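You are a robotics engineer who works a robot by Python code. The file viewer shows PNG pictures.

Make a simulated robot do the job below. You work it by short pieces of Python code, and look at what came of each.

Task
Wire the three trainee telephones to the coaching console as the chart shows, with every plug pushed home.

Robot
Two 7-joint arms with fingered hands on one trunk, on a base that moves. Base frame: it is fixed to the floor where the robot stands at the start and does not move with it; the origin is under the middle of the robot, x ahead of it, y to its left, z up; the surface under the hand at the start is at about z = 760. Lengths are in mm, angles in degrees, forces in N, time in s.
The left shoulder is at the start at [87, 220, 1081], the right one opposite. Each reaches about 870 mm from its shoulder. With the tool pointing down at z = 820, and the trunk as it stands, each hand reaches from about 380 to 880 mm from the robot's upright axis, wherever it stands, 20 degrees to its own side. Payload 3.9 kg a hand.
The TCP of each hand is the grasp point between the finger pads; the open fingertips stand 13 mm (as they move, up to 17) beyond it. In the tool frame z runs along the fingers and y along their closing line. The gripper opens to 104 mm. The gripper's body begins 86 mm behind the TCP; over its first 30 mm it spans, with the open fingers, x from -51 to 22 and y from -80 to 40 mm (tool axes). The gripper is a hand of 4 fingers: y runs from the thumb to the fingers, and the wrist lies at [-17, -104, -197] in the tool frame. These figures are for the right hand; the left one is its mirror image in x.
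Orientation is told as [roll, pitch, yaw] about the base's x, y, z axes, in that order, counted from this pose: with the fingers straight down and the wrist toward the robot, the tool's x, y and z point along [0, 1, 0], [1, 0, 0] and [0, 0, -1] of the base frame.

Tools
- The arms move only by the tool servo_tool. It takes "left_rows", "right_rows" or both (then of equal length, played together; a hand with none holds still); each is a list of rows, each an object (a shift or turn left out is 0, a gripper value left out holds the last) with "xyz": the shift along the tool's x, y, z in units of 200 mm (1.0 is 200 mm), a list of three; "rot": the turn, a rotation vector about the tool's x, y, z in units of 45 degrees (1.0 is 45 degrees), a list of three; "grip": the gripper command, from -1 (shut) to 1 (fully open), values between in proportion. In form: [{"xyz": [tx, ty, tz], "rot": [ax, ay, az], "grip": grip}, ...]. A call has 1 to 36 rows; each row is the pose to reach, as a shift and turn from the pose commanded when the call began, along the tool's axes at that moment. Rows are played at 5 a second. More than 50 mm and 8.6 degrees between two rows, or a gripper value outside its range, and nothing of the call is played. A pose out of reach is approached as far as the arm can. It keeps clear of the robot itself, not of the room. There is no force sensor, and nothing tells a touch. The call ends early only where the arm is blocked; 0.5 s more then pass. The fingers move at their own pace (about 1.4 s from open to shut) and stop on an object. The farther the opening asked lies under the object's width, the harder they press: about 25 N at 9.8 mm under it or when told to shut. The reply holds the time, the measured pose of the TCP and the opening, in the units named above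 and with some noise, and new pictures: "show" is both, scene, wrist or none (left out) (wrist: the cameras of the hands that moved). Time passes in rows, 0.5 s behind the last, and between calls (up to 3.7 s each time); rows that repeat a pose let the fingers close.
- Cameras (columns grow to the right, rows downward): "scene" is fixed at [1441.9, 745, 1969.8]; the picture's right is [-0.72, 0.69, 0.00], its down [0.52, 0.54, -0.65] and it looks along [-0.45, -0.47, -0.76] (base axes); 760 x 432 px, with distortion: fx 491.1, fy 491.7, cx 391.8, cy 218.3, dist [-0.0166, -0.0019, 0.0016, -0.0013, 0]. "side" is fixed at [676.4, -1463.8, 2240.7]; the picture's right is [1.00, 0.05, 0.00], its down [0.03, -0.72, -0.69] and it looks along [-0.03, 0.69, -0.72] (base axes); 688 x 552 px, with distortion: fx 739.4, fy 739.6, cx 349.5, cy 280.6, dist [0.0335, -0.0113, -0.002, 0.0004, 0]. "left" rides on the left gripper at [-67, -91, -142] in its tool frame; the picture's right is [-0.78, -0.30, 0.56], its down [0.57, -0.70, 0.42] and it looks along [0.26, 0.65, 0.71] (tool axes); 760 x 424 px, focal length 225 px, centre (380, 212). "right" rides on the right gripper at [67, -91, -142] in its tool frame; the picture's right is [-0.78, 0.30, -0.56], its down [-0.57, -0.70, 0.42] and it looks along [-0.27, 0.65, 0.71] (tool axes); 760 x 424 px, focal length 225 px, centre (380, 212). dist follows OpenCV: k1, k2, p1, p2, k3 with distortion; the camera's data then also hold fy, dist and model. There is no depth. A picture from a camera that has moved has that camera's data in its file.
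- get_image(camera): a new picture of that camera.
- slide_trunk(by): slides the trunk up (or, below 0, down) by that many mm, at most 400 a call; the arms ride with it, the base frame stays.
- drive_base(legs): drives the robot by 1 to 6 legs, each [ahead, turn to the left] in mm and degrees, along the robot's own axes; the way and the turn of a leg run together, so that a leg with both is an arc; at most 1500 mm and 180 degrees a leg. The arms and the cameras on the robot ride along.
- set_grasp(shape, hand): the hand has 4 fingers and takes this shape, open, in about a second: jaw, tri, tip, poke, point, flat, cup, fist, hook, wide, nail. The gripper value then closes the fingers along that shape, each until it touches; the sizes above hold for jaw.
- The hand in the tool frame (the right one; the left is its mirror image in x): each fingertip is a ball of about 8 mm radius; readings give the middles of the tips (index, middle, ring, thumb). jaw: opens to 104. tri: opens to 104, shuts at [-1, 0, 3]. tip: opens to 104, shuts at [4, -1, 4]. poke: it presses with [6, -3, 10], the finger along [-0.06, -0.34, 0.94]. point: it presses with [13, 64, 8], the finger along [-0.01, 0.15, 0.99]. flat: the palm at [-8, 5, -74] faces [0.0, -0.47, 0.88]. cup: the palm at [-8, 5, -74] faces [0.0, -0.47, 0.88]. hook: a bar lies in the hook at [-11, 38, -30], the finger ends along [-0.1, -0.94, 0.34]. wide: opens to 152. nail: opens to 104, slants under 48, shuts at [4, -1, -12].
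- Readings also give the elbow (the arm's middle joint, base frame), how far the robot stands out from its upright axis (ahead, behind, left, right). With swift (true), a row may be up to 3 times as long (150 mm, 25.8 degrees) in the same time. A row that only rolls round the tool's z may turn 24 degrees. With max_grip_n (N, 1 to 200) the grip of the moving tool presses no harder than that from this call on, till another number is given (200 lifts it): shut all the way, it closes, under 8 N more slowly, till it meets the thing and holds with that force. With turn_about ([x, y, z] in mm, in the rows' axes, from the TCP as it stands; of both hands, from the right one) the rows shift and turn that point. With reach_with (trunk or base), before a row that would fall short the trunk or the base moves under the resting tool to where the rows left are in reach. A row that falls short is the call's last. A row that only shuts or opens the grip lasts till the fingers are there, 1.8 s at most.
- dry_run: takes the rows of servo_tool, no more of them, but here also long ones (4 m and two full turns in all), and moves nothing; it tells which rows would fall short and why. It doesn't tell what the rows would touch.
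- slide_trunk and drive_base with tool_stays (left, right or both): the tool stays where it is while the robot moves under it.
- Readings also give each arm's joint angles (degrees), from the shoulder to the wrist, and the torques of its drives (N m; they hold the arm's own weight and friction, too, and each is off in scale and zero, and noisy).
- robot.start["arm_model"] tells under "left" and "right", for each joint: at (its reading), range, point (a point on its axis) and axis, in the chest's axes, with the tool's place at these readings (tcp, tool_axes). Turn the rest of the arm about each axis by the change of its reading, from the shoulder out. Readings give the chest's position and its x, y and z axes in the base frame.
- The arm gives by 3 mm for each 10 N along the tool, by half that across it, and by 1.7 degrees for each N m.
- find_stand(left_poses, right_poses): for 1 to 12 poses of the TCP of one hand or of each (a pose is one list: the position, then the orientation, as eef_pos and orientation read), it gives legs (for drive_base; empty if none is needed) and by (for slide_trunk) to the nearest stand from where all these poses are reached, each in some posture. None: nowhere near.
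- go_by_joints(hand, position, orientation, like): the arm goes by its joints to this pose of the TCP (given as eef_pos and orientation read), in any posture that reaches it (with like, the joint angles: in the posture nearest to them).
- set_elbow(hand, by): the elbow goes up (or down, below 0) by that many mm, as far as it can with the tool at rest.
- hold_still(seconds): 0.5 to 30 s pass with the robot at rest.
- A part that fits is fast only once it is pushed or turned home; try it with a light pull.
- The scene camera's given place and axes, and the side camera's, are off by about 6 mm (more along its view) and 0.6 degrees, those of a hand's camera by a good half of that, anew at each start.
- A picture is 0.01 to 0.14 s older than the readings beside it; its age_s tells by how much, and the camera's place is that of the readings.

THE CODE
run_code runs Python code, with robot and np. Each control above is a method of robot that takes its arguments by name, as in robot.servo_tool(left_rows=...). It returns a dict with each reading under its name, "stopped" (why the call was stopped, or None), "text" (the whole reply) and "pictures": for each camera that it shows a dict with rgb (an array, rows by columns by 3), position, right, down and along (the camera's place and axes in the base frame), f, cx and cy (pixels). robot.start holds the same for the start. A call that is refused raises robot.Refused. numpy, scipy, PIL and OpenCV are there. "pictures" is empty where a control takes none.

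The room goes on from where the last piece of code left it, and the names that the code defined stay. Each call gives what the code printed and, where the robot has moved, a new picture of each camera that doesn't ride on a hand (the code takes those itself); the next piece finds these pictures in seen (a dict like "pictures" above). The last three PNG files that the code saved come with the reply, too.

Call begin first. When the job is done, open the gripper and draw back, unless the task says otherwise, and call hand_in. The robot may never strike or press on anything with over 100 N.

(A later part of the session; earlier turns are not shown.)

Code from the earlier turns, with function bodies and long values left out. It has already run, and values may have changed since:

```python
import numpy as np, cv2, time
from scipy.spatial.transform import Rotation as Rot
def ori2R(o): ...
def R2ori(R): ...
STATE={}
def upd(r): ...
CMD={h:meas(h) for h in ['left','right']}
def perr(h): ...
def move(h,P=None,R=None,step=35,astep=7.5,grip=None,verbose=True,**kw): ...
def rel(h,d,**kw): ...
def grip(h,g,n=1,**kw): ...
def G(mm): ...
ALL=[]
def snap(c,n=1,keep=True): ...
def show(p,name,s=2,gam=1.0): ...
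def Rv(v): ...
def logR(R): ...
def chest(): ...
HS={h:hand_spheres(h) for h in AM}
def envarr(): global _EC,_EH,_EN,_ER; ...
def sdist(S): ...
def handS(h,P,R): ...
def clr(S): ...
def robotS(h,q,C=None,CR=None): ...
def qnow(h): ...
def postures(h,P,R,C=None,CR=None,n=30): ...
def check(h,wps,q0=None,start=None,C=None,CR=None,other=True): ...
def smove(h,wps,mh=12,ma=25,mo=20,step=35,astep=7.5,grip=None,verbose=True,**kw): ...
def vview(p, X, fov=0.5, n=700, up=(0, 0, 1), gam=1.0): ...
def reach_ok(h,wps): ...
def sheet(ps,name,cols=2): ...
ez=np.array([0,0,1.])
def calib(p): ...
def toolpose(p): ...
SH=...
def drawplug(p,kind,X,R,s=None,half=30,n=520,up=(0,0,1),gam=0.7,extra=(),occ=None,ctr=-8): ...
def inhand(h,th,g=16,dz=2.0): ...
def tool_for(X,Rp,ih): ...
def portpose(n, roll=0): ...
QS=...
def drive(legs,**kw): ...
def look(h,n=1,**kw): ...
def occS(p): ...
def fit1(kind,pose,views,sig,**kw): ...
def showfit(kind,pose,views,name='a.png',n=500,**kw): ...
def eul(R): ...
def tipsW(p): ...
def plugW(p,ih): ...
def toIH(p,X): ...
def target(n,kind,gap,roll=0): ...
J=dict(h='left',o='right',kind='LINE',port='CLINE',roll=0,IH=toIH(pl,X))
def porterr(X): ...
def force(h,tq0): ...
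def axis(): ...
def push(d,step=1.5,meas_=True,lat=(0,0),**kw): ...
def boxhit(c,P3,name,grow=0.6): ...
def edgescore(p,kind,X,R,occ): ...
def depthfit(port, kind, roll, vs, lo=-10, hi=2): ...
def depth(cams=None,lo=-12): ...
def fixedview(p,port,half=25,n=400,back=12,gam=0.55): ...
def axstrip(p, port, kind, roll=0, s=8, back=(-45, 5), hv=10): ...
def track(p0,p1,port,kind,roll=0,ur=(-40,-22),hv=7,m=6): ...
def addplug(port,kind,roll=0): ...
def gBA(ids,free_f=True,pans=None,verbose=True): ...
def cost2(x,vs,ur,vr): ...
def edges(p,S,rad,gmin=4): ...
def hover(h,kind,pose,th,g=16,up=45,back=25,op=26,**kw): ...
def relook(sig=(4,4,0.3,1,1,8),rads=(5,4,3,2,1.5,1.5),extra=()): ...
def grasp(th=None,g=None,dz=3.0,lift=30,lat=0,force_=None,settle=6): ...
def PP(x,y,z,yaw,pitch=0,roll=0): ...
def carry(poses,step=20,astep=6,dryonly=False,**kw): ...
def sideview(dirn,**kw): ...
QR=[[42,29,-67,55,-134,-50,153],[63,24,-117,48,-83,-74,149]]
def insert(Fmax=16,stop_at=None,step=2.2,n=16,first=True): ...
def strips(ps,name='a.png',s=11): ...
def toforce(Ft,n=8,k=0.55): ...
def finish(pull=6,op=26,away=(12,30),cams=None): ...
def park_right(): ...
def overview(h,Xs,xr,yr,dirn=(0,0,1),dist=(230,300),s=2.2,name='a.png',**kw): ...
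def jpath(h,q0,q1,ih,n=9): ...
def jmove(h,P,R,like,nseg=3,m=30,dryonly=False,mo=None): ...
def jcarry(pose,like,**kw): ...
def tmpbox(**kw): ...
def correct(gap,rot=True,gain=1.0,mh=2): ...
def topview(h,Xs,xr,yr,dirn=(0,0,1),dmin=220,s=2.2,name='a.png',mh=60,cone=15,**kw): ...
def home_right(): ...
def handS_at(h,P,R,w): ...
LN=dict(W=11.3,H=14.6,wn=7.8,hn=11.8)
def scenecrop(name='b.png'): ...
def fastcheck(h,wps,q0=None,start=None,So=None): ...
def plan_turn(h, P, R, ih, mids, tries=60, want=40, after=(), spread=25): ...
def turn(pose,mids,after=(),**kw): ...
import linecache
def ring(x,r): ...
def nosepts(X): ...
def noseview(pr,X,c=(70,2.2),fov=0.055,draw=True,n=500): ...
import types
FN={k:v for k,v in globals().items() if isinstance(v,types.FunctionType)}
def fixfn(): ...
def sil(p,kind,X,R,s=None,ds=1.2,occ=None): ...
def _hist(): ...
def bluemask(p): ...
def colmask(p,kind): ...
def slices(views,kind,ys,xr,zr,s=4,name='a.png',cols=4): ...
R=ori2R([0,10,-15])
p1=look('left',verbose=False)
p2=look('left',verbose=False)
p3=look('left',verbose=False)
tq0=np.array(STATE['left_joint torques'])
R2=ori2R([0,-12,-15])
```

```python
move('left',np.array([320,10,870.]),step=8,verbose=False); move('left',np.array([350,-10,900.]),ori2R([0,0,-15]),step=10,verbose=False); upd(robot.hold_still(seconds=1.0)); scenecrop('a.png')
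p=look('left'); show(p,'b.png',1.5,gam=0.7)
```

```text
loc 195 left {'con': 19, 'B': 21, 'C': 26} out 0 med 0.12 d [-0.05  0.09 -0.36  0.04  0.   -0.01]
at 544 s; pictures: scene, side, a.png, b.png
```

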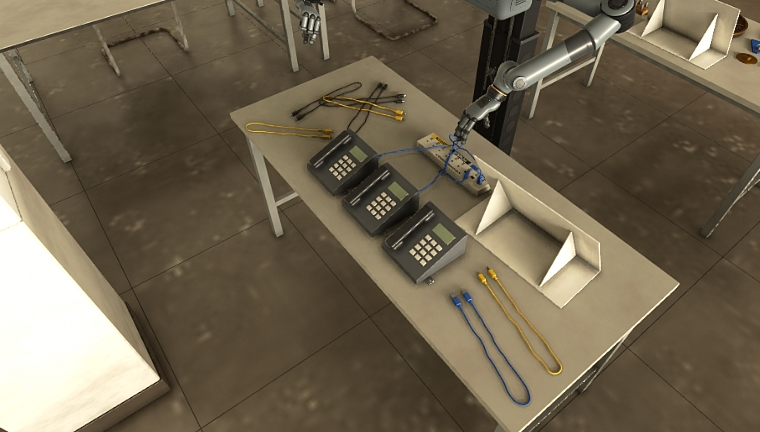

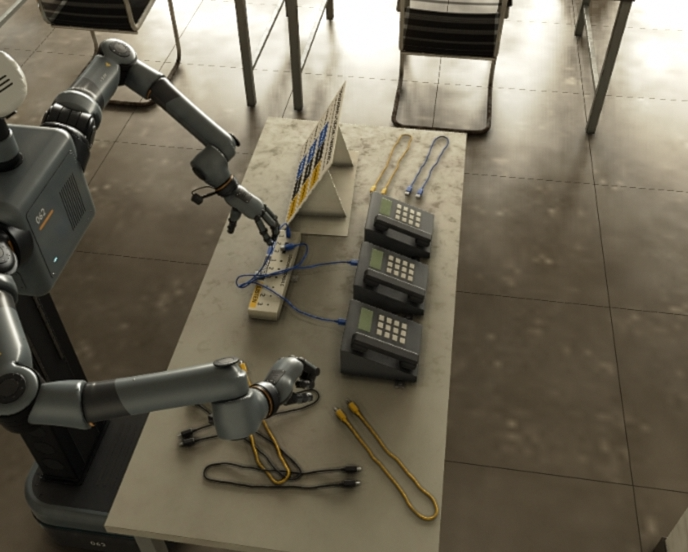

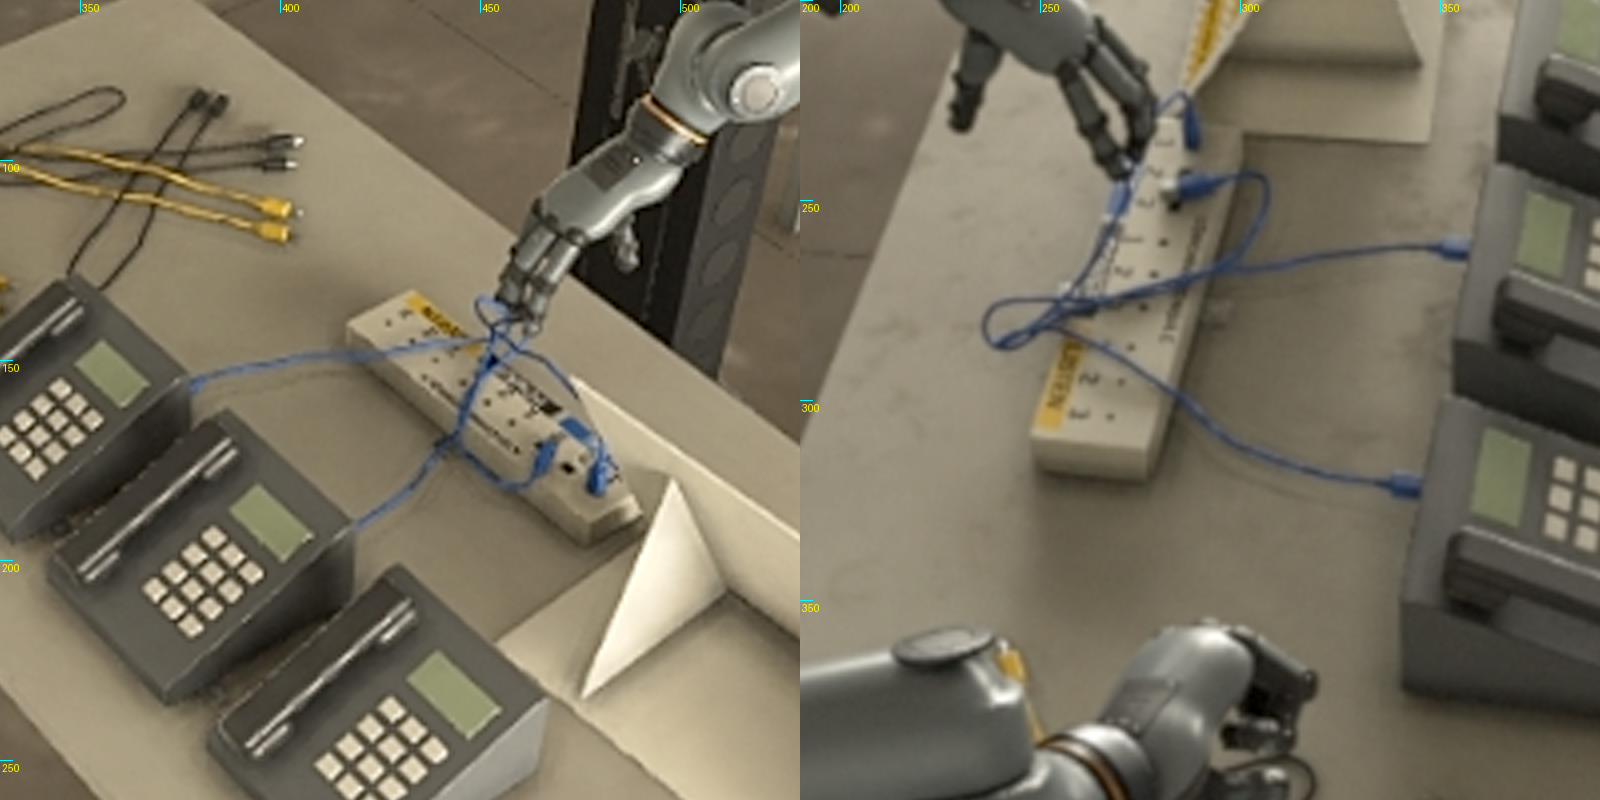

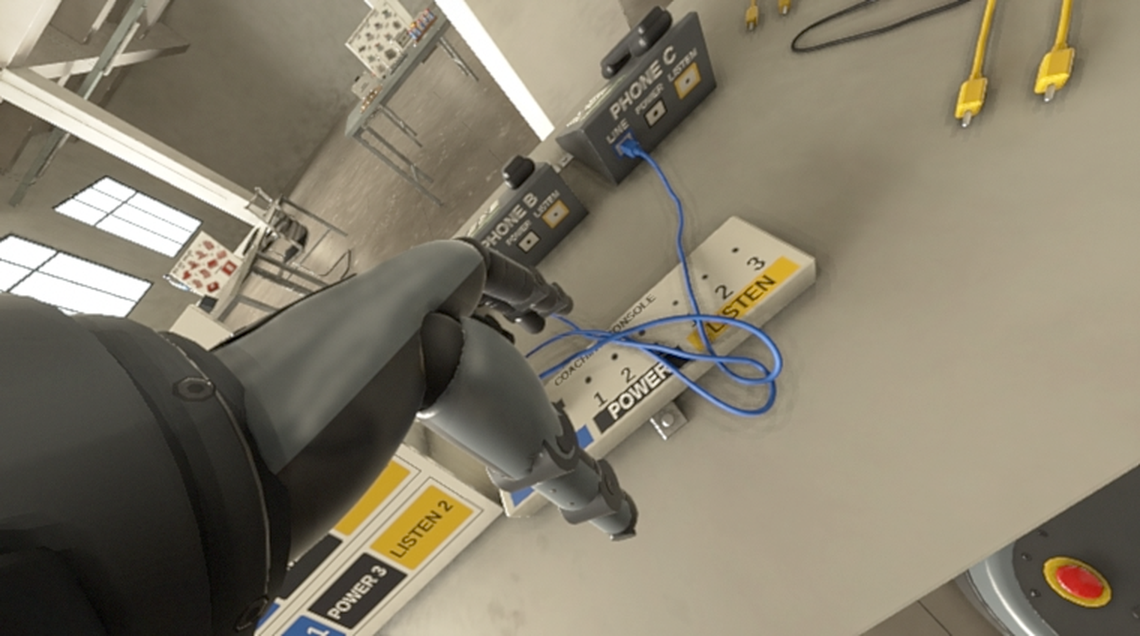

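```python
move('left',np.array([385,-20,915.]),step=8,verbose=False); move('left',np.array([385,-20,985.]),step=10,verbose=False)
upd(robot.set_grasp(shape='tip',hand='left')); grip('left',G(30),2)
p1=look('left'); scenecrop('a.png')
pt=topview('left',[[330,-100,800],[420,100,840],[500,50,800],[300,-20,780]],(260,560),(-200,160),dmin=260,s=3,mh=110,name='b.png')
```

```text
loc 196 left {'con': 31, 'B': 16, 'C': 23} out 3 med 0.11 d [ 0.01 -0.1   0.33  0.   -0.02 -0.04]
  cand 5.00 pen 0.0 L 286 ang 15 [307. 133. 919.] [ 3. 25. 43.] [ -44.  104.   12.  100.  -92.   52. -124.]
loc 197 left {'con': 23} out 0 med 0.05 d [-0.2  -0.17 -0.12 -0.01  0.01  0.06]
at 553 s; pictures: scene, side, a.png, b.png
```

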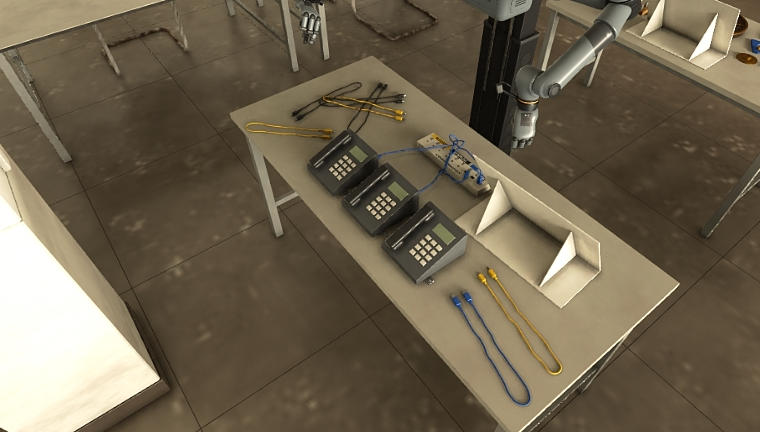

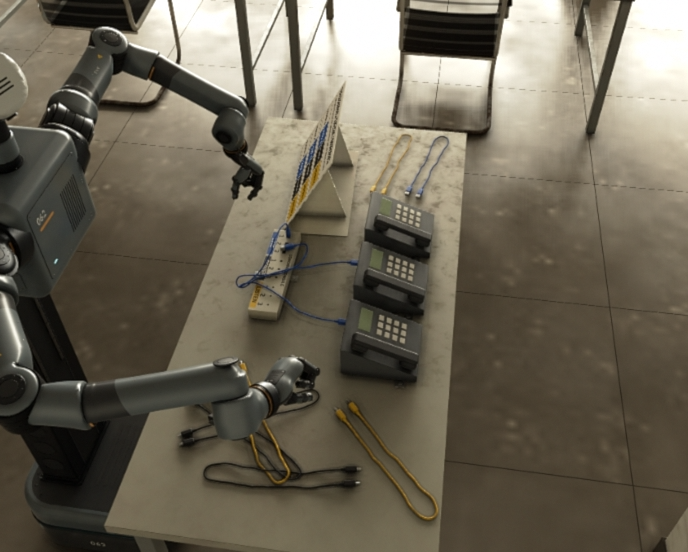

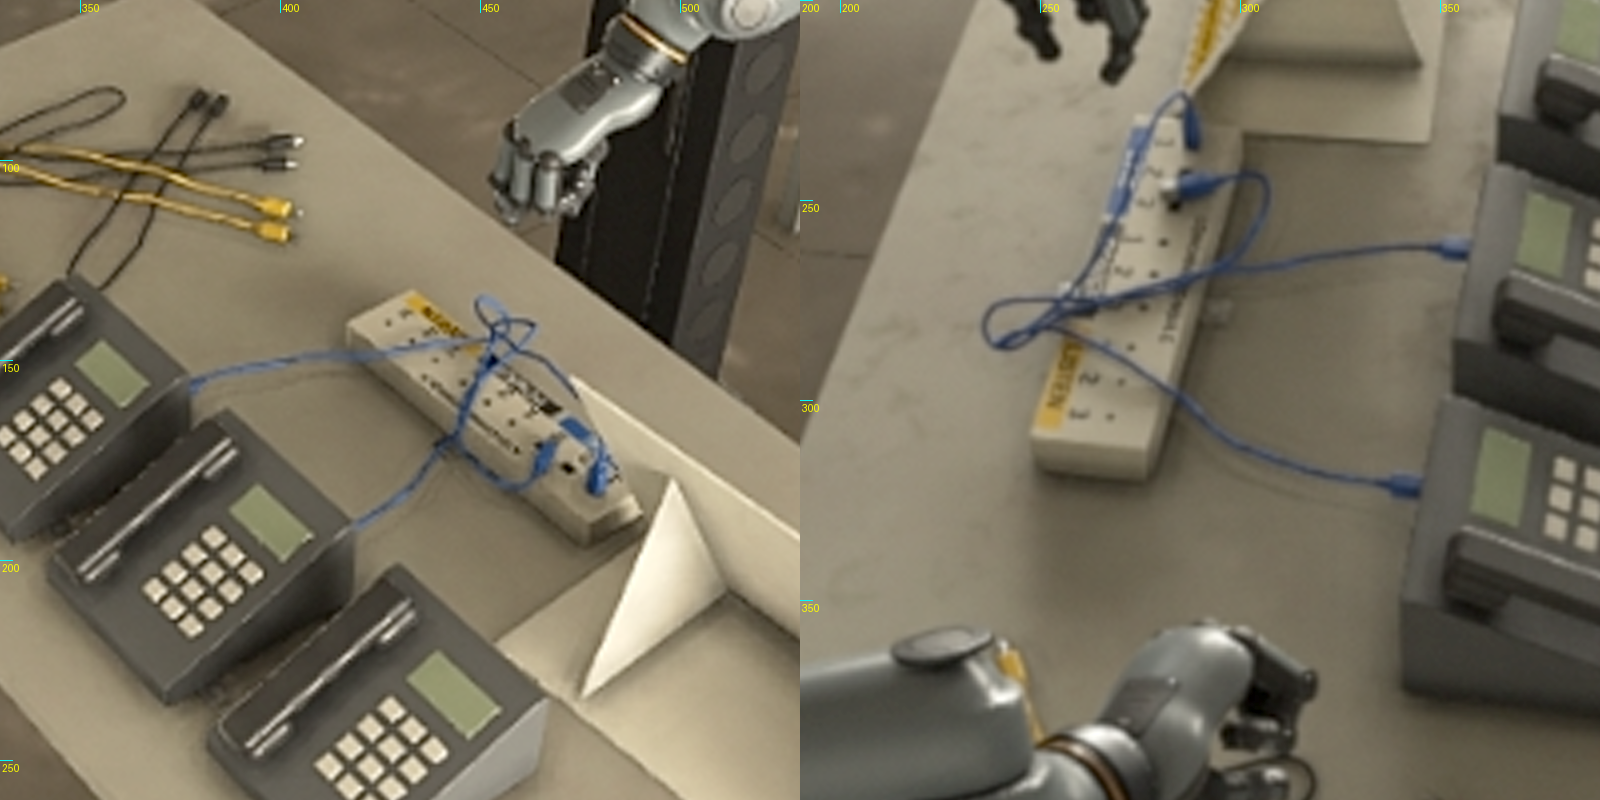

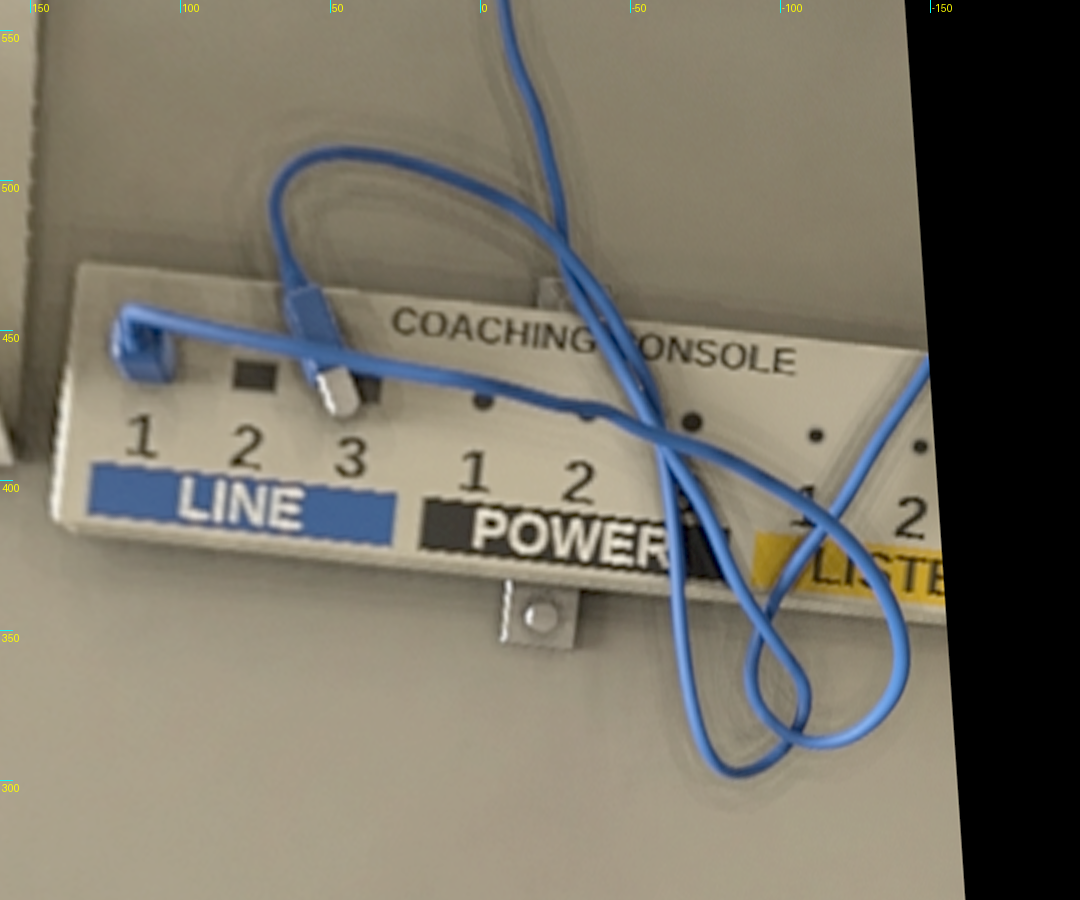

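```python
SH['LINE'].update(LN)
Xc=fit1('LINE',(np.array([424,48,792.7+7.3]),Rv([0,0,-152])),[pt,ALL[190]],(4,4,0.3,2,2,8),rads=(6,5,4,3,2,1.5)); print(Xc[0],eul(Xc[1])); showfit('LINE',Xc,[pt,ALL[190]],'b.png',n=600,half=35)
yaw=np.degrees(np.arctan2(Xc[1][1,0],Xc[1][0,0])); pose=(Xc[0],Rv([0,0,yaw]))
for th in (15,5,-5,-15):
    ih=inhand('left',th,14,1.5); P,R=tool_for(*pose,ih); w=[(P+[-20,-20,90],R),(P,R)]
    print(th,clr(handS('left',P,R)),R2ori(R).round(),check('left',w),reach_ok('left',w))
```

```text
fit LINE [(197, 28, 74), (190, 113, 159)] dx [-0.2  -0.55 -0.59 -6.54  2.63 -2.34] sd [0.11 0.07 0.18 0.46 0.77 0.25] {}
[423.7   49.05 798.89] [  -6.59    2.49 -154.48]
15 (-0.7, 0, 'console') [-15.   3. -48.] {'hand': (-0.7, 0, 'console'), 'arm': (185.1, 9, 'chart'), 'marg': 2, 'ikerr': np.float64(133.6), 'other': 507, 'self': 228, 'q': array([ -64.,  145.,   15.,   93., -158.,  -28.,  -94.])} False
5 (-0.7, 0, 'console') [ -5.  -0. -48.] {'hand': (-0.7, 0, 'console'), 'arm': (98.7, 9, 'chart'), 'marg': 2, 'ikerr': np.float64(126.9), 'other': 511, 'self': 255, 'q': array([  79.,   68., -135.,   70., -159.,  -34., -106.])} False
-5 (-0.7, 0, 'console') [  4.  -3. -48.] {'hand': (-0.7, 0, 'console'), 'arm': (124.5, 9, 'chart'), 'marg': 2, 'ikerr': np.float64(45.4), 'other': 519, 'self': 262, 'q': array([  76.,   76., -128.,   79., -156.,  -23., -120.])} False
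-15 (-0.6, 0, 'console') [ 14.  -6. -49.] {'hand': (-0.6, 0, 'console'), 'arm': (147.7, 9, 'chart'), 'marg': 2, 'ikerr': np.float64(33.9), 'other': 529, 'self': 267, 'q': array([  63.,   83., -110.,   85., -153.,  -14., -138.])} False
at 553 s; pictures: scene, side, b.png
```

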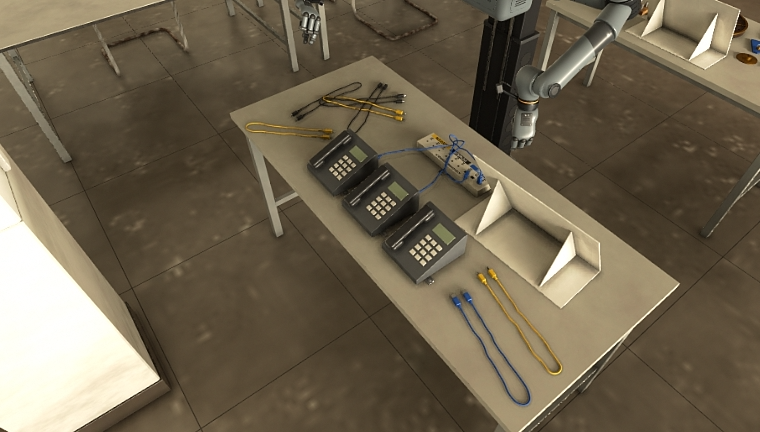

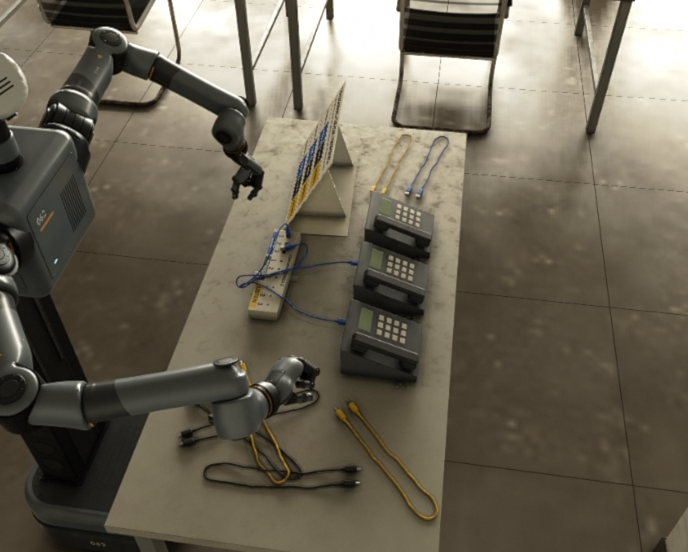

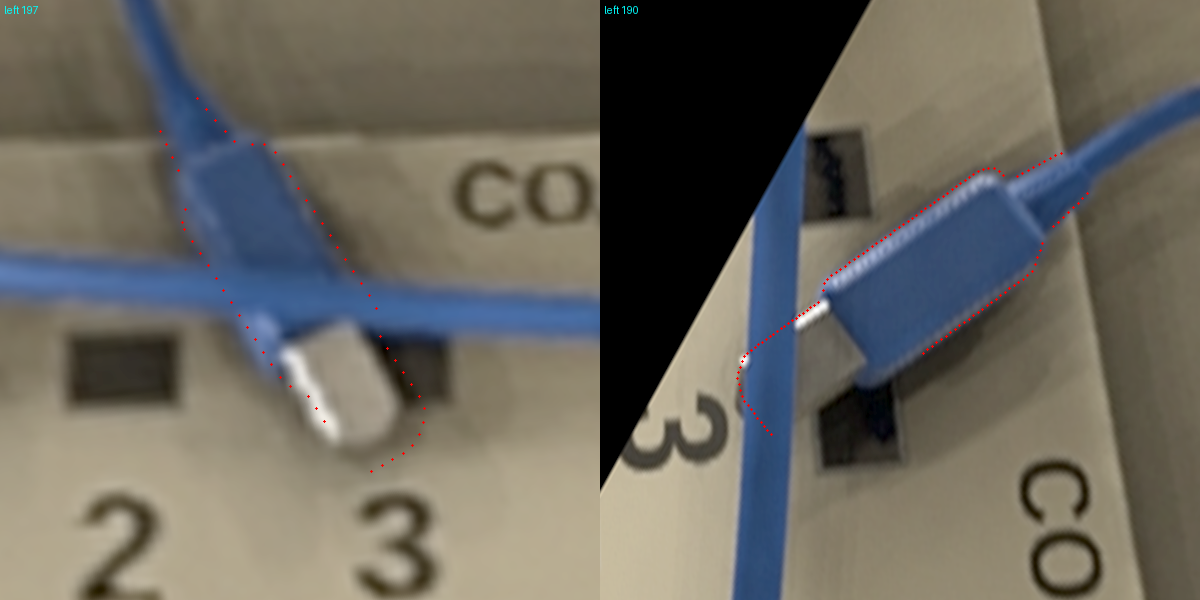

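```python
Xc=fit1('LINE',(np.array([424,50,792.7+7.3]),Rv([0,0,-160])),[pt],(3,3,0.3,2,2,6),rads=(4,3,2,1.5)); print(Xc[0],eul(Xc[1]))
yaw=np.degrees(np.arctan2(Xc[1][1,0],Xc[1][0,0])); pose=(Xc[0],Rv([0,0,yaw])); C,CR=chest()
def standtest(h,poses,stands,n=12,cz=None):
    for st in stands:
        C2=np.array([st[0],st[1],st[3] if len(st)>3 else (cz or chest()[0][2])],float); out=[]
        for P,R in poses:
            o=postures(h,P,R,C2,Rv([0,0,st[2]]),n=n); out.append((round(o[0][0]),round(o[0][1]),round(o[0][2]),o[0][3].round().astype(int).tolist()) if o else None)
        print('  ',st,out)
FN['standtest']=standtest
ih=inhand('right',33,16,1.5); A=tool_for(*pose,ih); B=tool_for(*portpose('LINE3',90),ih)
print(clr(handS('right',*A)),clr(handS('right',*B)),R2ori(A[1]).round(),R2ori(B[1]).round())
standtest('right',[A,B],[(55,0,-6),(50,-60,-6),(65,100,-6),(55,0,10),(40,-100,15),(55,0,-6,1170),(40,-150,25)])
```

```text
fit LINE [(197, 49, 74)] dx [-2.24 -1.07 -0.03 -0.41 -0.21  2.41] sd [0.32 0.1  0.3  1.01 1.78 0.41] {}
[425.93  51.3  800.01] [  -0.41   -0.2  -157.59]
(0.5, 3, 'pLINE1') (7.9, 0, 'console') [32.  7. 98.] [-56. -14. 167.]
   (55, 0, -6) [(36, 99, 166, [62, 13, -84, 66, 113, -65, -40]), (46, 95, 170, [42, 30, -85, 65, -35, 69, -2])]
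   (50, -60, -6) [(22, 100, 144, [64, -1, -83, 50, 114, -67, -42]), (43, 93, 135, [41, 20, -80, 57, -42, 68, 3])]
   (65, 100, -6) [(49, 100, 199, [59, 30, -84, 81, 112, -66, -43]), (41, 96, 196, [40, 43, -86, 70, -34, 74, -8])]
   (55, 0, 10) [(51, 96, 213, [57, 37, -84, 87, 113, -55, -33]), (39, 89, 162, [12, 36, -45, 75, -64, 76, 8])]
   (40, -100, 15) [(49, 94, 193, [60, 26, -83, 74, 115, -54, -31]), (60, 90, 187, [31, 40, -74, 75, -35, 55, 1])]
   (55, 0, -6, 1170) [(46, 93, 198, [70, 23, -80, 83, 116, -67, -29]), (49, 92, 195, [59, 43, -98, 87, -19, 59, 0])]
   (40, -150, 25) [(49, 93, 206, [59, 33, -83, 77, 115, -49, -26]), (65, 87, 191, [26, 43, -70, 79, -32, 49, 0])]
at 553 s; pictures: none, as the robot has not moved
```

```python
print(CMD['left'][0],CMD['right'][0],qnow('left'),qnow('right'),QR,QS)
print(HS['left'].round())
```

```text
[307.45 133.41 919.43] [ 560. -620. 1060.] [ -40.9   97.6   13.2  101.5  -97.7   57.6 -124.8] [ 49.5  66.6 -42.8  79.1 133.3 -49.8 -94.3] [[42, 29, -67, 55, -134, -50, 153], [63, 24, -117, 48, -83, -74, 149]] [array([ 50.,  70., -50., 110.,  60., -60.,  20.]), array([ 30.,  50., -50., 110., -30., -60.,  80.]), array([ 20.,  50., -20.,  90., -90.,  50., 140.]), array([  50.,   70.,  -50.,  110., -110.,   70., -130.]), array([ 60.,  60., -60.,  90., 110., -60., -60.]), array([ 20.,  50., -20.,  90.,   0.,  30.,   0.]), array([  30.,   50.,  -40.,   90.,    0.,  -60., -100.]), array([ 30.,  50., -40.,  90.,   0.,  60., 100.])]
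[[  -8.   13.    4.    8.]
 [  -9.   20.   -3.    9.]
 [  -9.   26.  -10.    9.]
 [ -10.   32.  -20.    9.]
 [ -10.   37.  -30.   10.]
 [ -10.   36.  -45.   10.]
 [ -10.   36.  -60.   11.]
 [ -10.   35.  -75.   12.]
 [  -0.  -14.    3.    8.]
 [  -0.  -19.   -5.    9.]
 [  -0.  -24.  -13.   10.]
 [  -0.  -29.  -28.   11.]
 [  -0.  -34.  -42.   13.]
 [  -0.  -32.  -58.   18.]
 [  -0.  -30.  -76.   21.]
 [  11.   30.  -30.   10.]
 [  11.   16.  -29.    9.]
 [  11.    2.  -29.    9.]
 [  11.   -4.  -46.    8.]
 [  11.   33.  -52.   11.]
 [  11.   35.  -75.   12.]
 [  33.   25.  -33.   10.]
 [  32.   12.  -34.    9.]
 [  31.    0.  -36.    9.]
 [  30.   -7.  -54.    8.]
 [  34.   28.  -52.   11.]
 [  35.   30.  -73.   12.]
 [  -5.   12.  -88.   17.]
 [  32.   12.  -88.   18.]
 [  -3.  -12. -103.   20.]
 [  31.  -12. -103.   20.]
 [  -0.  -36. -115.   23.]
 [  30.  -36. -115.   22.]
 [  17.  -56. -133.   36.]
 [  17.  -71. -153.   43.]
 [  17. -104. -197.   56.]
 [ -67.  -91. -142.   22.]
 [ -72. -101. -153.   24.]
 [ -40.  -88. -160.   14.]]
at 553 s; pictures: none, as the robot has not moved
```

```python
def basepose(): return np.array(STATE['robot x, y, heading'],float)
def tuck(h,z=1130,ahead=430,side=330):
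    C,CR=chest(); sg=1 if h=='left' else -1; P0,R0=CMD[h]; P=C+CR@[ahead,sg*side,0]; P[2]=z
    Rs=[R0,CR@ori2R([0,0,0]),CR@ori2R([0,-30,0]),CR@ori2R([0,20,sg*20])]
    for R in Rs:
        for w in ([(np.r_[P0[:2],max(z,P0[2])],R0),(P,R)],[(P0+ez*80,R0),(P,R)],[(P,R)]):
            c=check(h,w)
            if c['hand'][0]>12 and c['arm'][0]>25 and c['other']>20 and c['ikerr']<2 and c['self']>20 and reach_ok(h,w): smove(h,w,verbose=False); return True
    print('no tuck',h); return False
def sweepclr(legs):
    x,y,hd=basepose(); cz=chest()[0][2]; w=(1e9,)
    for d,a in legs:
        n=int(max(abs(d)/25,abs(a)/4,1))
        for i in range(n):
            x+=d/n*np.cos(np.radians(hd+a/n/2)); y+=d/n*np.sin(np.radians(hd+a/n/2)); hd+=a/n
            for h in ('left','right'): w=min(w,clr(robotS(h,qnow(h),np.array([x,y,cz]),Rv([0,0,hd]))))
    return w,(round(x),round(y),round(hd))
def gostand(x,y,hd=-6,back=130):
    # sideways along the table: back off, turn, drive, turn, drive in
    b=basepose(); u=Rv([0,0,hd])[:2,0]; v=Rv([0,0,hd])[:2,1]; d=np.array([x,y])-b[:2]; a,l=d@u,d@v; legs=[]
    if abs(l)<15: legs=[[0,hd-b[2]],[a,0]]
    else:
        bk=max(0,back-a); legs=[[0,hd-b[2]],[-bk,0],[0,90*np.sign(l)],[abs(l),0],[0,-90*np.sign(l)],[a+bk,0]]
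    legs=[[float(p),float(q)] for p,q in legs if abs(p)>3 or abs(q)>0.7]; w,e=sweepclr(legs); print('legs',np.round(legs).tolist(),w,e)
    if w[0]<40: raise RuntimeError('sweep')
    drive(legs)
FN.update(basepose=basepose,tuck=tuck,sweepclr=sweepclr,gostand=gostand)
tuck('left'); tuck('right'); print(STATE['left_eef_pos'],STATE['right_eef_pos'],qnow('left'),qnow('right'),STATE['stands out'])
gostand(50,0)
```

```text
[358.3, -19.0, 1129.8] [288.7, -671.7, 1131.3] [ -44.7  115.8   46.8  106.9  -80.1   82.1 -109.2] [-40.1  75.5  45.8 124.  140.5 -58.6 -90.5] [495.0, 240.0, 558.0, 562.0]
legs [[-12.0, 0.0], [0.0, 90.0], [316.0, 0.0], [0.0, -90.0], [130.0, 0.0]] (92.2, 1, 'chart') (50, 0, -6)
drive None [53.1, -3.1, -6.6] [51.8, -5.0, 1274.4]
at 572 s; pictures: scene, side
```

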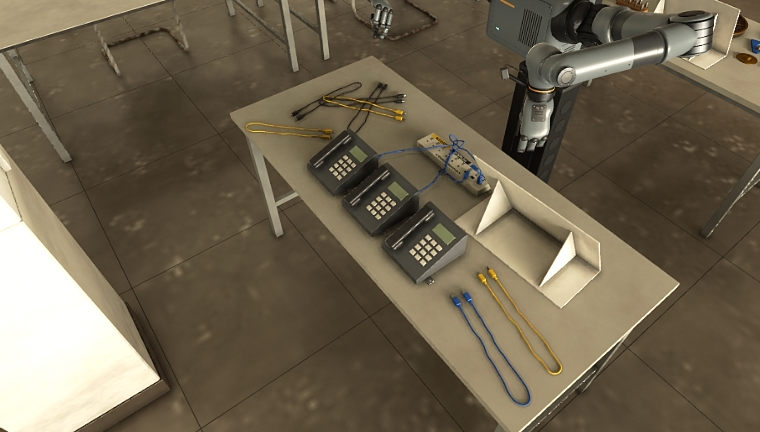

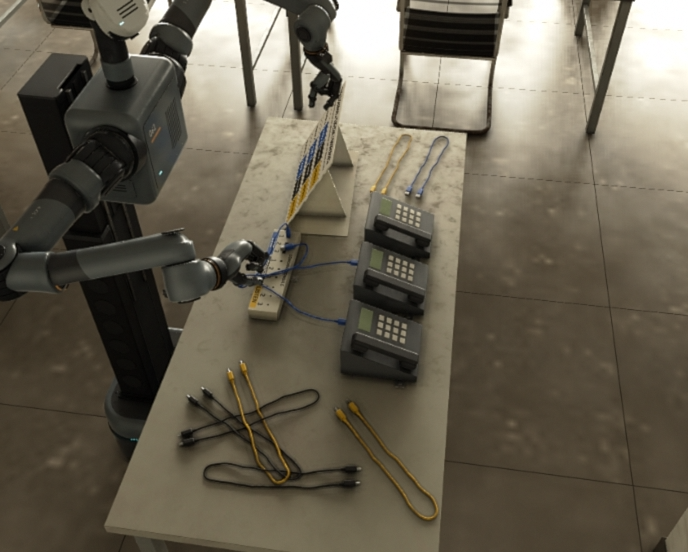

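```python
print(STATE['right_shape']); grip('right',G(22),1)
ih=inhand('right',33,16,2); P,R=tool_for(*pose,ih); Pu=P+ez*110-pose[1][:,0]*40
w=[(np.array([520,-150,1050.]),Rot.from_rotvec(logR(R@CMD['right'][1].T)*0.6).as_matrix()@CMD['right'][1]),(Pu,R)]
print(check('right',w),reach_ok('right',w))
smove('right',w,verbose=False); print(qnow('right'))
hover('right','LINE',pose,33,g=16,up=42,back=25,op=22)
```

```text
tip
{'hand': (13.8, 20, 'chart'), 'arm': (356.5, 9, 'hsC'), 'marg': 2, 'ikerr': np.float64(267.1), 'other': 189, 'self': 140, 'q': array([-64., 145.,  66., 134., 144., -31., -39.])} True
[ 61.1   9.3 -62.8  66.9 100.1 -82.9 -31.8]
Traceback (most recent call last):
  File "code33", line 9, in look
    upd(robot.hold_still(seconds=0.5)); return localize(snap(h,n),**kw)
                                               ~~~~~~~~^^^^^^^^^^^^^^^^
  File "code24", line 35, in localize
    calib(p); pos0,M0=p['cal']; x=np.zeros(6); p['loc']=0
    ~~~~~^^^
  File "code23", line 36, in calib
    pos,M=avgpose(p); c=HE[p['cam']]; setcam(p,pos+M.T@c[:3],Rv(c[3:])@M); p['cal']=(p['position'].copy(),camR(p)); return p
          ~~~~~~~^^^
  File "code23", line 3, in avgpose
    B=[basepose(p,m) for m in ('cam','eef','fk')]
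       ~~~~~~~~^^^^^
TypeError: basepose() takes 0 positional arguments but 2 were given
at 579 s; pictures: scene, side
```

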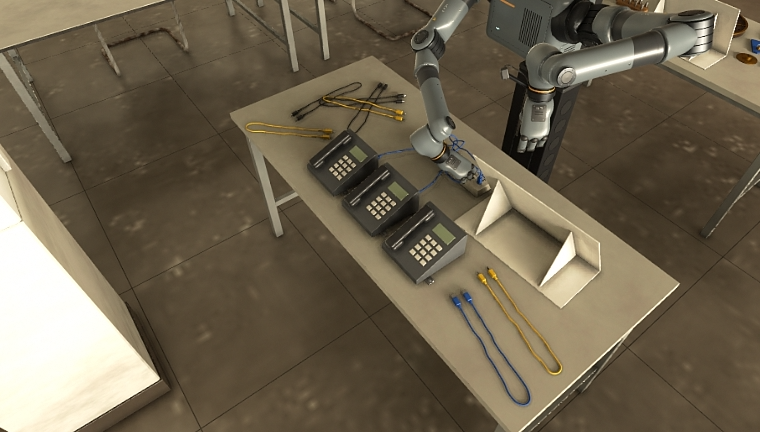

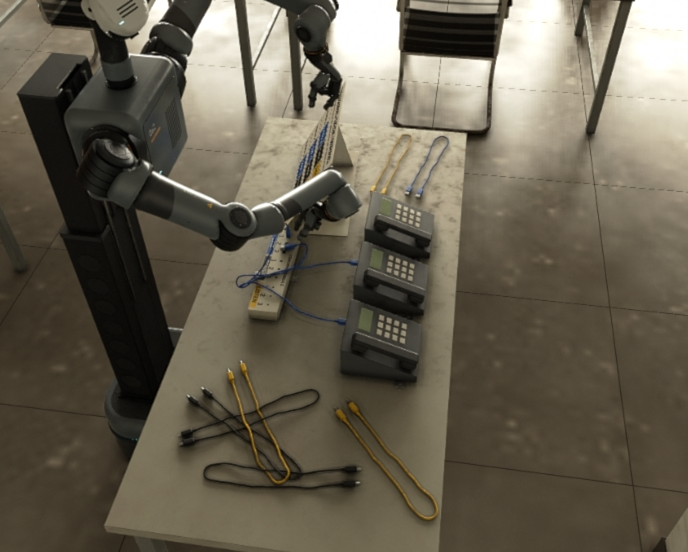

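```python
import ast
def oldsrc(name):
    out=[]
    for k in range(1,400):
        L=linecache.getlines('code%d'%k)
        if not L: continue
        s=''.join(L)
        try: t=ast.parse(s)
        except Exception: continue
        for nd in t.body:
            if isinstance(nd,ast.FunctionDef) and nd.name==name: out.append((k,ast.get_source_segment(s,nd)))
    return out
o=oldsrc('basepose'); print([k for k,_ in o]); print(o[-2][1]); exec(o[-2][1])
def basexy(): return np.array(STATE['robot x, y, heading'],float)
for n in ('sweepclr','gostand'): exec(oldsrc(n)[-1][1].replace('basepose()','basexy()'))
for n in ('tuck','slices','colmask','bluemask','standtest','nosepts','noseview','sweepclr','gostand'): print(n,[k for k,_ in oldsrc(n)])
FN={k:v for k,v in globals().items() if isinstance(v,types.FunctionType)}; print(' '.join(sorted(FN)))
relook(sig=(3,3,0.3,2,2,6),rads=(4,3,2,1.5,1.5))
```

```text
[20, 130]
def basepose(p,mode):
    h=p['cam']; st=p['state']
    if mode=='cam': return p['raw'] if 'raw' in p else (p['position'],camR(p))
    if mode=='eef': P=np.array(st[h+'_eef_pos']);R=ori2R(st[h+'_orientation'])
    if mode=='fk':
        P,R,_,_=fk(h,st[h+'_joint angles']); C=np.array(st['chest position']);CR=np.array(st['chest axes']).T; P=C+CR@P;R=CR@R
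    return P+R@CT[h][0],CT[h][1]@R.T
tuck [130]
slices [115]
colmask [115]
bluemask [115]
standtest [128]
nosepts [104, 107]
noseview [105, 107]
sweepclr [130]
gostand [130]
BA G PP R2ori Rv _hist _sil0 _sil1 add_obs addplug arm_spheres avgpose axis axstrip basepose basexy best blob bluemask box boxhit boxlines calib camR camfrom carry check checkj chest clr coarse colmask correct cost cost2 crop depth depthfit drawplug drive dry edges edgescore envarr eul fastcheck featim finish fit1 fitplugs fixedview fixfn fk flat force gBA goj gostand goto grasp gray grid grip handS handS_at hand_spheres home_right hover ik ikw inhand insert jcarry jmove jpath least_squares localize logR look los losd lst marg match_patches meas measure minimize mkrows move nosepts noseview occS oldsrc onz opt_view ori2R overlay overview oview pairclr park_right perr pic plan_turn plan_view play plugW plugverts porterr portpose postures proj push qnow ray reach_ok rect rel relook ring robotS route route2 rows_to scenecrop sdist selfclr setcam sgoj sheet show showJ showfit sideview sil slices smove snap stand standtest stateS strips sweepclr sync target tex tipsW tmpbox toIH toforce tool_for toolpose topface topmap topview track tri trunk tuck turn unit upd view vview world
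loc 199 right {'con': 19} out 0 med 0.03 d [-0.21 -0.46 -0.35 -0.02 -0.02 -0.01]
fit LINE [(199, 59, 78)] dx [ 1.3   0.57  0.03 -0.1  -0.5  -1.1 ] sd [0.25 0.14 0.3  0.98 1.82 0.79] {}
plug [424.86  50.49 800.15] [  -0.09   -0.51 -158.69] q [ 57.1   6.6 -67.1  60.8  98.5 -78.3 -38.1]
at 579 s; pictures: scene, side, a.png
```

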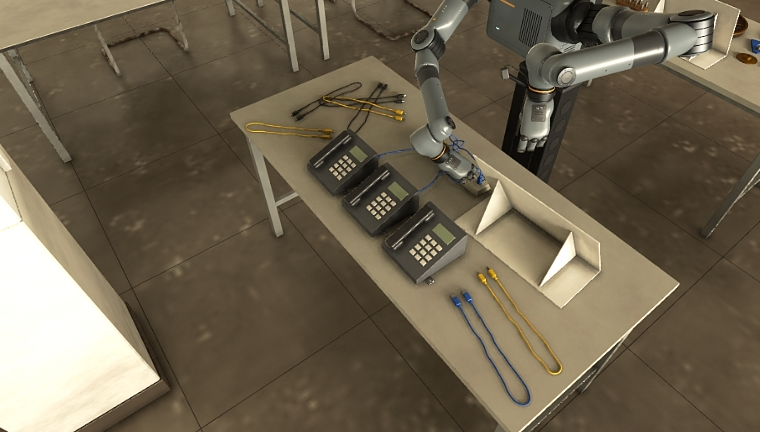

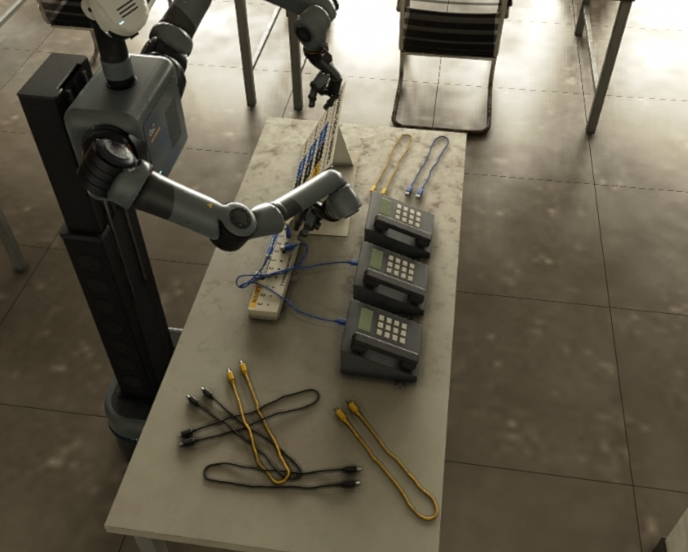

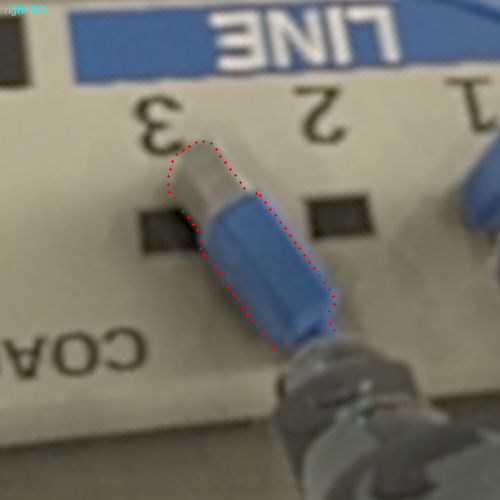

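```python
def tiplog(h,n=8,dt=0.6):
    for i in range(n):
        upd(robot.hold_still(seconds=dt)); t=np.array(STATE[h+'_fingertips'])[[0,3]]; d=t[0]-t[1]
        print('  %.1f'%STATE['t'],t.ravel(),STATE[h+'_finger_gap'],'dist %.1f ang %.0f'%(np.linalg.norm(d),np.degrees(np.arctan2(abs(d[0]),d[1]))))
X,Rp=J['pose']; yaw=np.degrees(np.arctan2(Rp[1,0],Rp[0,0]))
for lean in (0,-6,6):
    ps_=(X,Rv([0,0,yaw])@Rv([lean,0,0])); P,R=tool_for(*ps_,inhand('right',33,16,2.5)); print(lean,clr(handS('right',P,R)),np.sort(sdist(handS('right',P,R))[:,_EN.index('pLINE1')])[:2])
```

```text
0 (1.2, 3, 'pLINE1') [1.2  5.07]
-6 (0.3, 8, 'console') [4.38 6.56]
6 (-0.9, 3, 'pLINE1') [-0.87  2.84]
at 579 s; pictures: none, as the robot has not moved
```

```python
h='right'; ps_=(X,Rv([0,0,yaw])@Rv([-6,0,0])); P,R=tool_for(*ps_,inhand(h,33,16,2.7))
grip(h,G(19),2)
smove(h,[(P+ez*25-ps_[1][:,1]*-1,R),(P+ez*14,R)],mh=1,mo=10,step=10,verbose=False)
p=look(h,verbose=False); off=toolpose(p)[0]-CMD[h][0]; tq0=np.array(STATE[h+'_joint torques'])
move(h,P-off,R,step=3.5,verbose=False); print('down: off',off,'perr',perr(h)[0],'F',force(h,tq0).round(1)); p0=look(h,verbose=False)
grip(h,-1,3,max_grip_n=14); tiplog(h,3)
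rel(h,[0,0,15],step=5,verbose=False); tiplog(h,10)
J['IH']=inhand(h,33,15,2.7); p=look(h,verbose=False)
X=fit1('LINE',plugW(p,J['IH']),[p],(3,1.5,1.0,3,3,8),rads=(5,4,3,2,1.5,1.5)); J['IH']=toIH(p,X); J['X']=X; J['vs']=[p]
print('tips in plug',[(X[1].T@(t-X[0])).round(1) for t in tipsW(p)],eul(X[1]))
sheet([drawplug(p0,'LINE',*J['pose'],n=600,half=35,gam=0.6,occ=occS(p0)),drawplug(p,'LINE',*X,n=600,half=35,gam=0.6,occ=occS(p))],'a.png',2)
```

```text
down: off [ 0.59 -0.26  0.51] perr [1.22 1.31 0.76] F [-1.2  1.  -4.2]
  586.1 [  6.4   7.3   3.6   0.8 -14.4   3. ] 6.4 dist 22.4 ang 14
  586.7 [  6.4   7.3   3.6   0.8 -14.4   3. ] 6.4 dist 22.4 ang 14
  587.3 [  6.4   7.3   3.6   0.8 -14.4   3. ] 7.1 dist 22.4 ang 14
  588.9 [  6.6   9.3   4.3   0.8 -14.4   3. ] 4.8 dist 24.4 ang 14
  589.5 [  6.6   9.3   4.3   0.8 -14.4   3. ] 4.8 dist 24.4 ang 14
  590.1 [  6.6   9.3   4.3   0.8 -14.4   3. ] 4.8 dist 24.4 ang 14
  590.7 [  6.6   9.3   4.3   0.8 -14.4   3. ] 4.8 dist 24.4 ang 14
  591.3 [  6.6   9.3   4.3   0.8 -14.4   3. ] 4.8 dist 24.4 ang 14
  591.9 [  6.6   9.3   4.3   2.3 -14.7   2.8] 6.1 dist 24.4 ang 10
  592.5 [  6.6   9.3   4.3   2.3 -14.7   2.8] 6.1 dist 24.4 ang 10
  593.1 [  7.    7.5   4.    0.7 -15.7   3.4] 6.2 dist 24.0 ang 15
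  593.7 [  7.    7.5   4.    0.7 -15.7   3.4] 6.1 dist 24.0 ang 15
  594.3 [  7.    7.5   4.    0.7 -15.7   3.4] 6.1 dist 24.0 ang 15
fit LINE [(202, 36, 60)] dx [ 0.9   2.68 -0.94 -3.77  0.07  1.79] sd [0.27 0.44 0.93 1.61 2.44 1.19] {}
tips in plug [array([-15.6, -11.6,   2.9]), array([-14.5,  12.4,   4.5])] [  -9.8     0.22 -156.74]
at 595 s; pictures: scene, side, a.png
```

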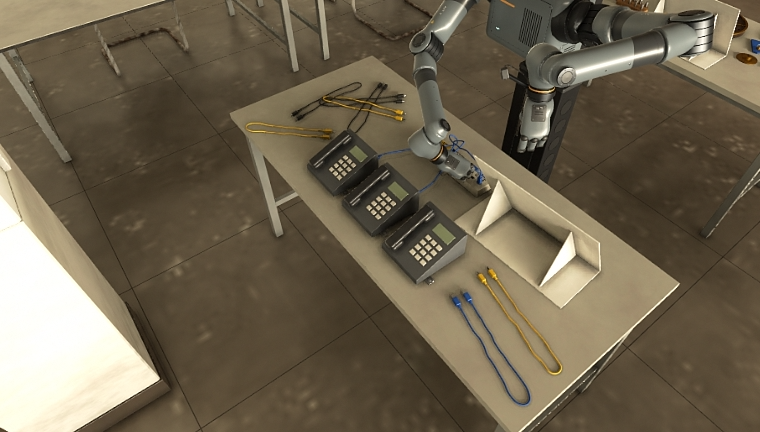

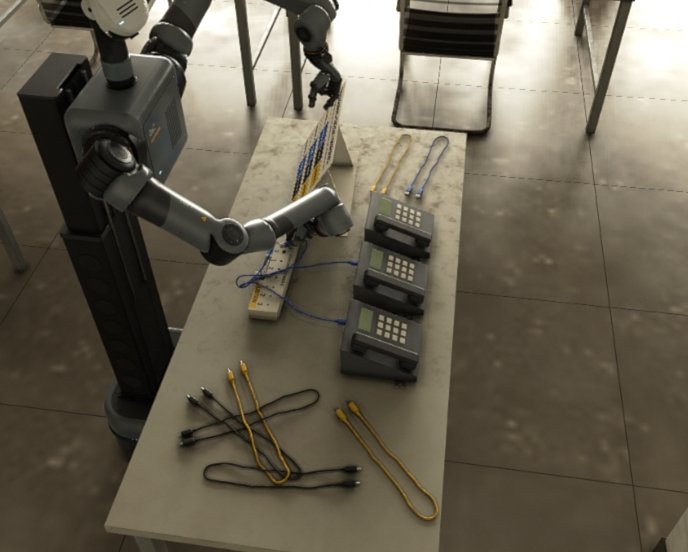

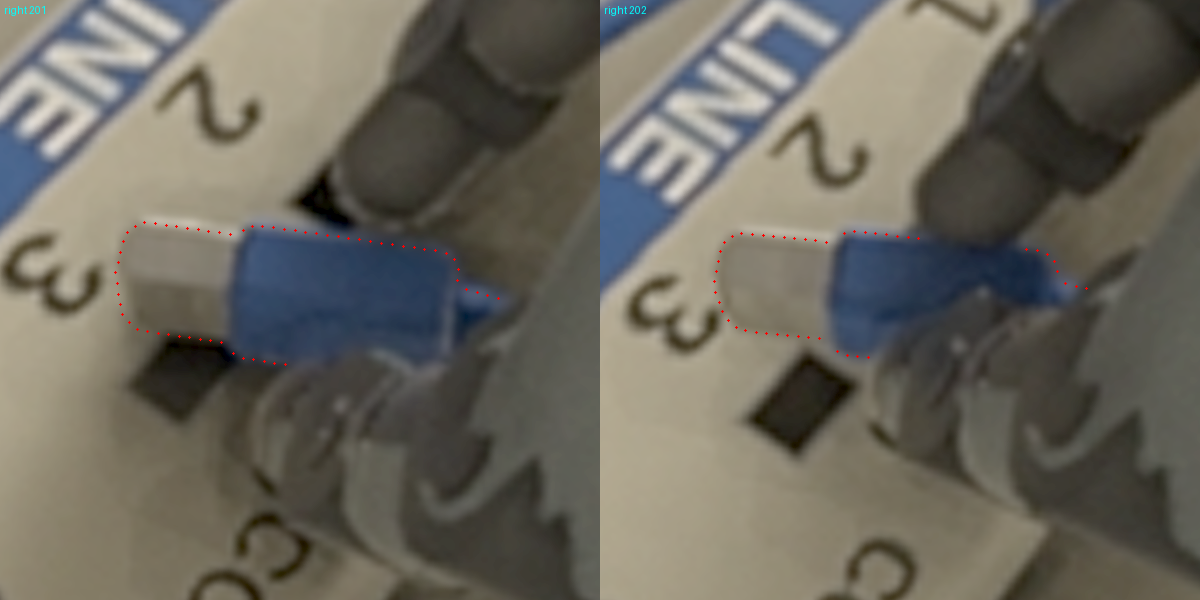

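```python
def steady(n=6,dt=0.8):
    h=J['h']; out=[]
    for i in range(n):
        upd(robot.hold_still(seconds=dt)); p=snap(h,keep=False); calib(p)
        X=fit1(J['kind'],plugW(p,J['IH']),[p],(1,1,0.2,0.5,0.5,3),rads=(2.5,1.5,1.25),verbose=False); ih=toIH(p,X); ln=SH[J['kind']]['ln']
        out.append(np.r_[J['IH'][1].T@(ih[0]+ih[1][:,0]*ln-J['IH'][0])-[ln,0,0],np.degrees(logR(J['IH'][1].T@ih[1]))[2]])
    print(np.round(out,1).tolist())
steady()
J.update(port='LINE3',roll=90); Xp,Rp=portpose('LINE3',90)
Rm=Rot.from_rotvec(logR(Rp@J['X'][1].T)*0.5).as_matrix()@J['X'][1]
way=[(J['X'][0]+[15,-20,25],J['X'][1]),(np.array([455,10,845.]),Rm),(np.array([455,25,830.]),Rp),target('LINE3','LINE',16,90)]
carry(way,dryonly=True); carry(way+[(Xp,Rp)],dryonly=True)
```

```text
[[0.0, 0.0, -0.0, -0.1], [0.2, -0.2, -0.0, 0.4], [0.2, -0.2, -0.0, 0.4], [0.2, -0.2, -0.0, 0.4], [0.2, -0.1, -0.0, 1.0], [0.3, -0.2, -0.0, 0.4]]
{'hand': (19.9, 3, 'bLINE1'), 'arm': (95.9, 9, 'hsB'), 'marg': 25, 'ikerr': np.float64(0.0), 'other': 269, 'self': 131, 'q': array([  25.,   25.,  -48.,   88.,  110.,  -78., -146.])} True
{'hand': (7.7, 8, 'console'), 'arm': (81.4, 9, 'console'), 'marg': 22, 'ikerr': np.float64(0.0), 'other': 269, 'self': 120, 'q': array([  25.,   23.,  -49.,   82.,  109.,  -78., -150.])} True
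at 600 s; pictures: scene, side
```

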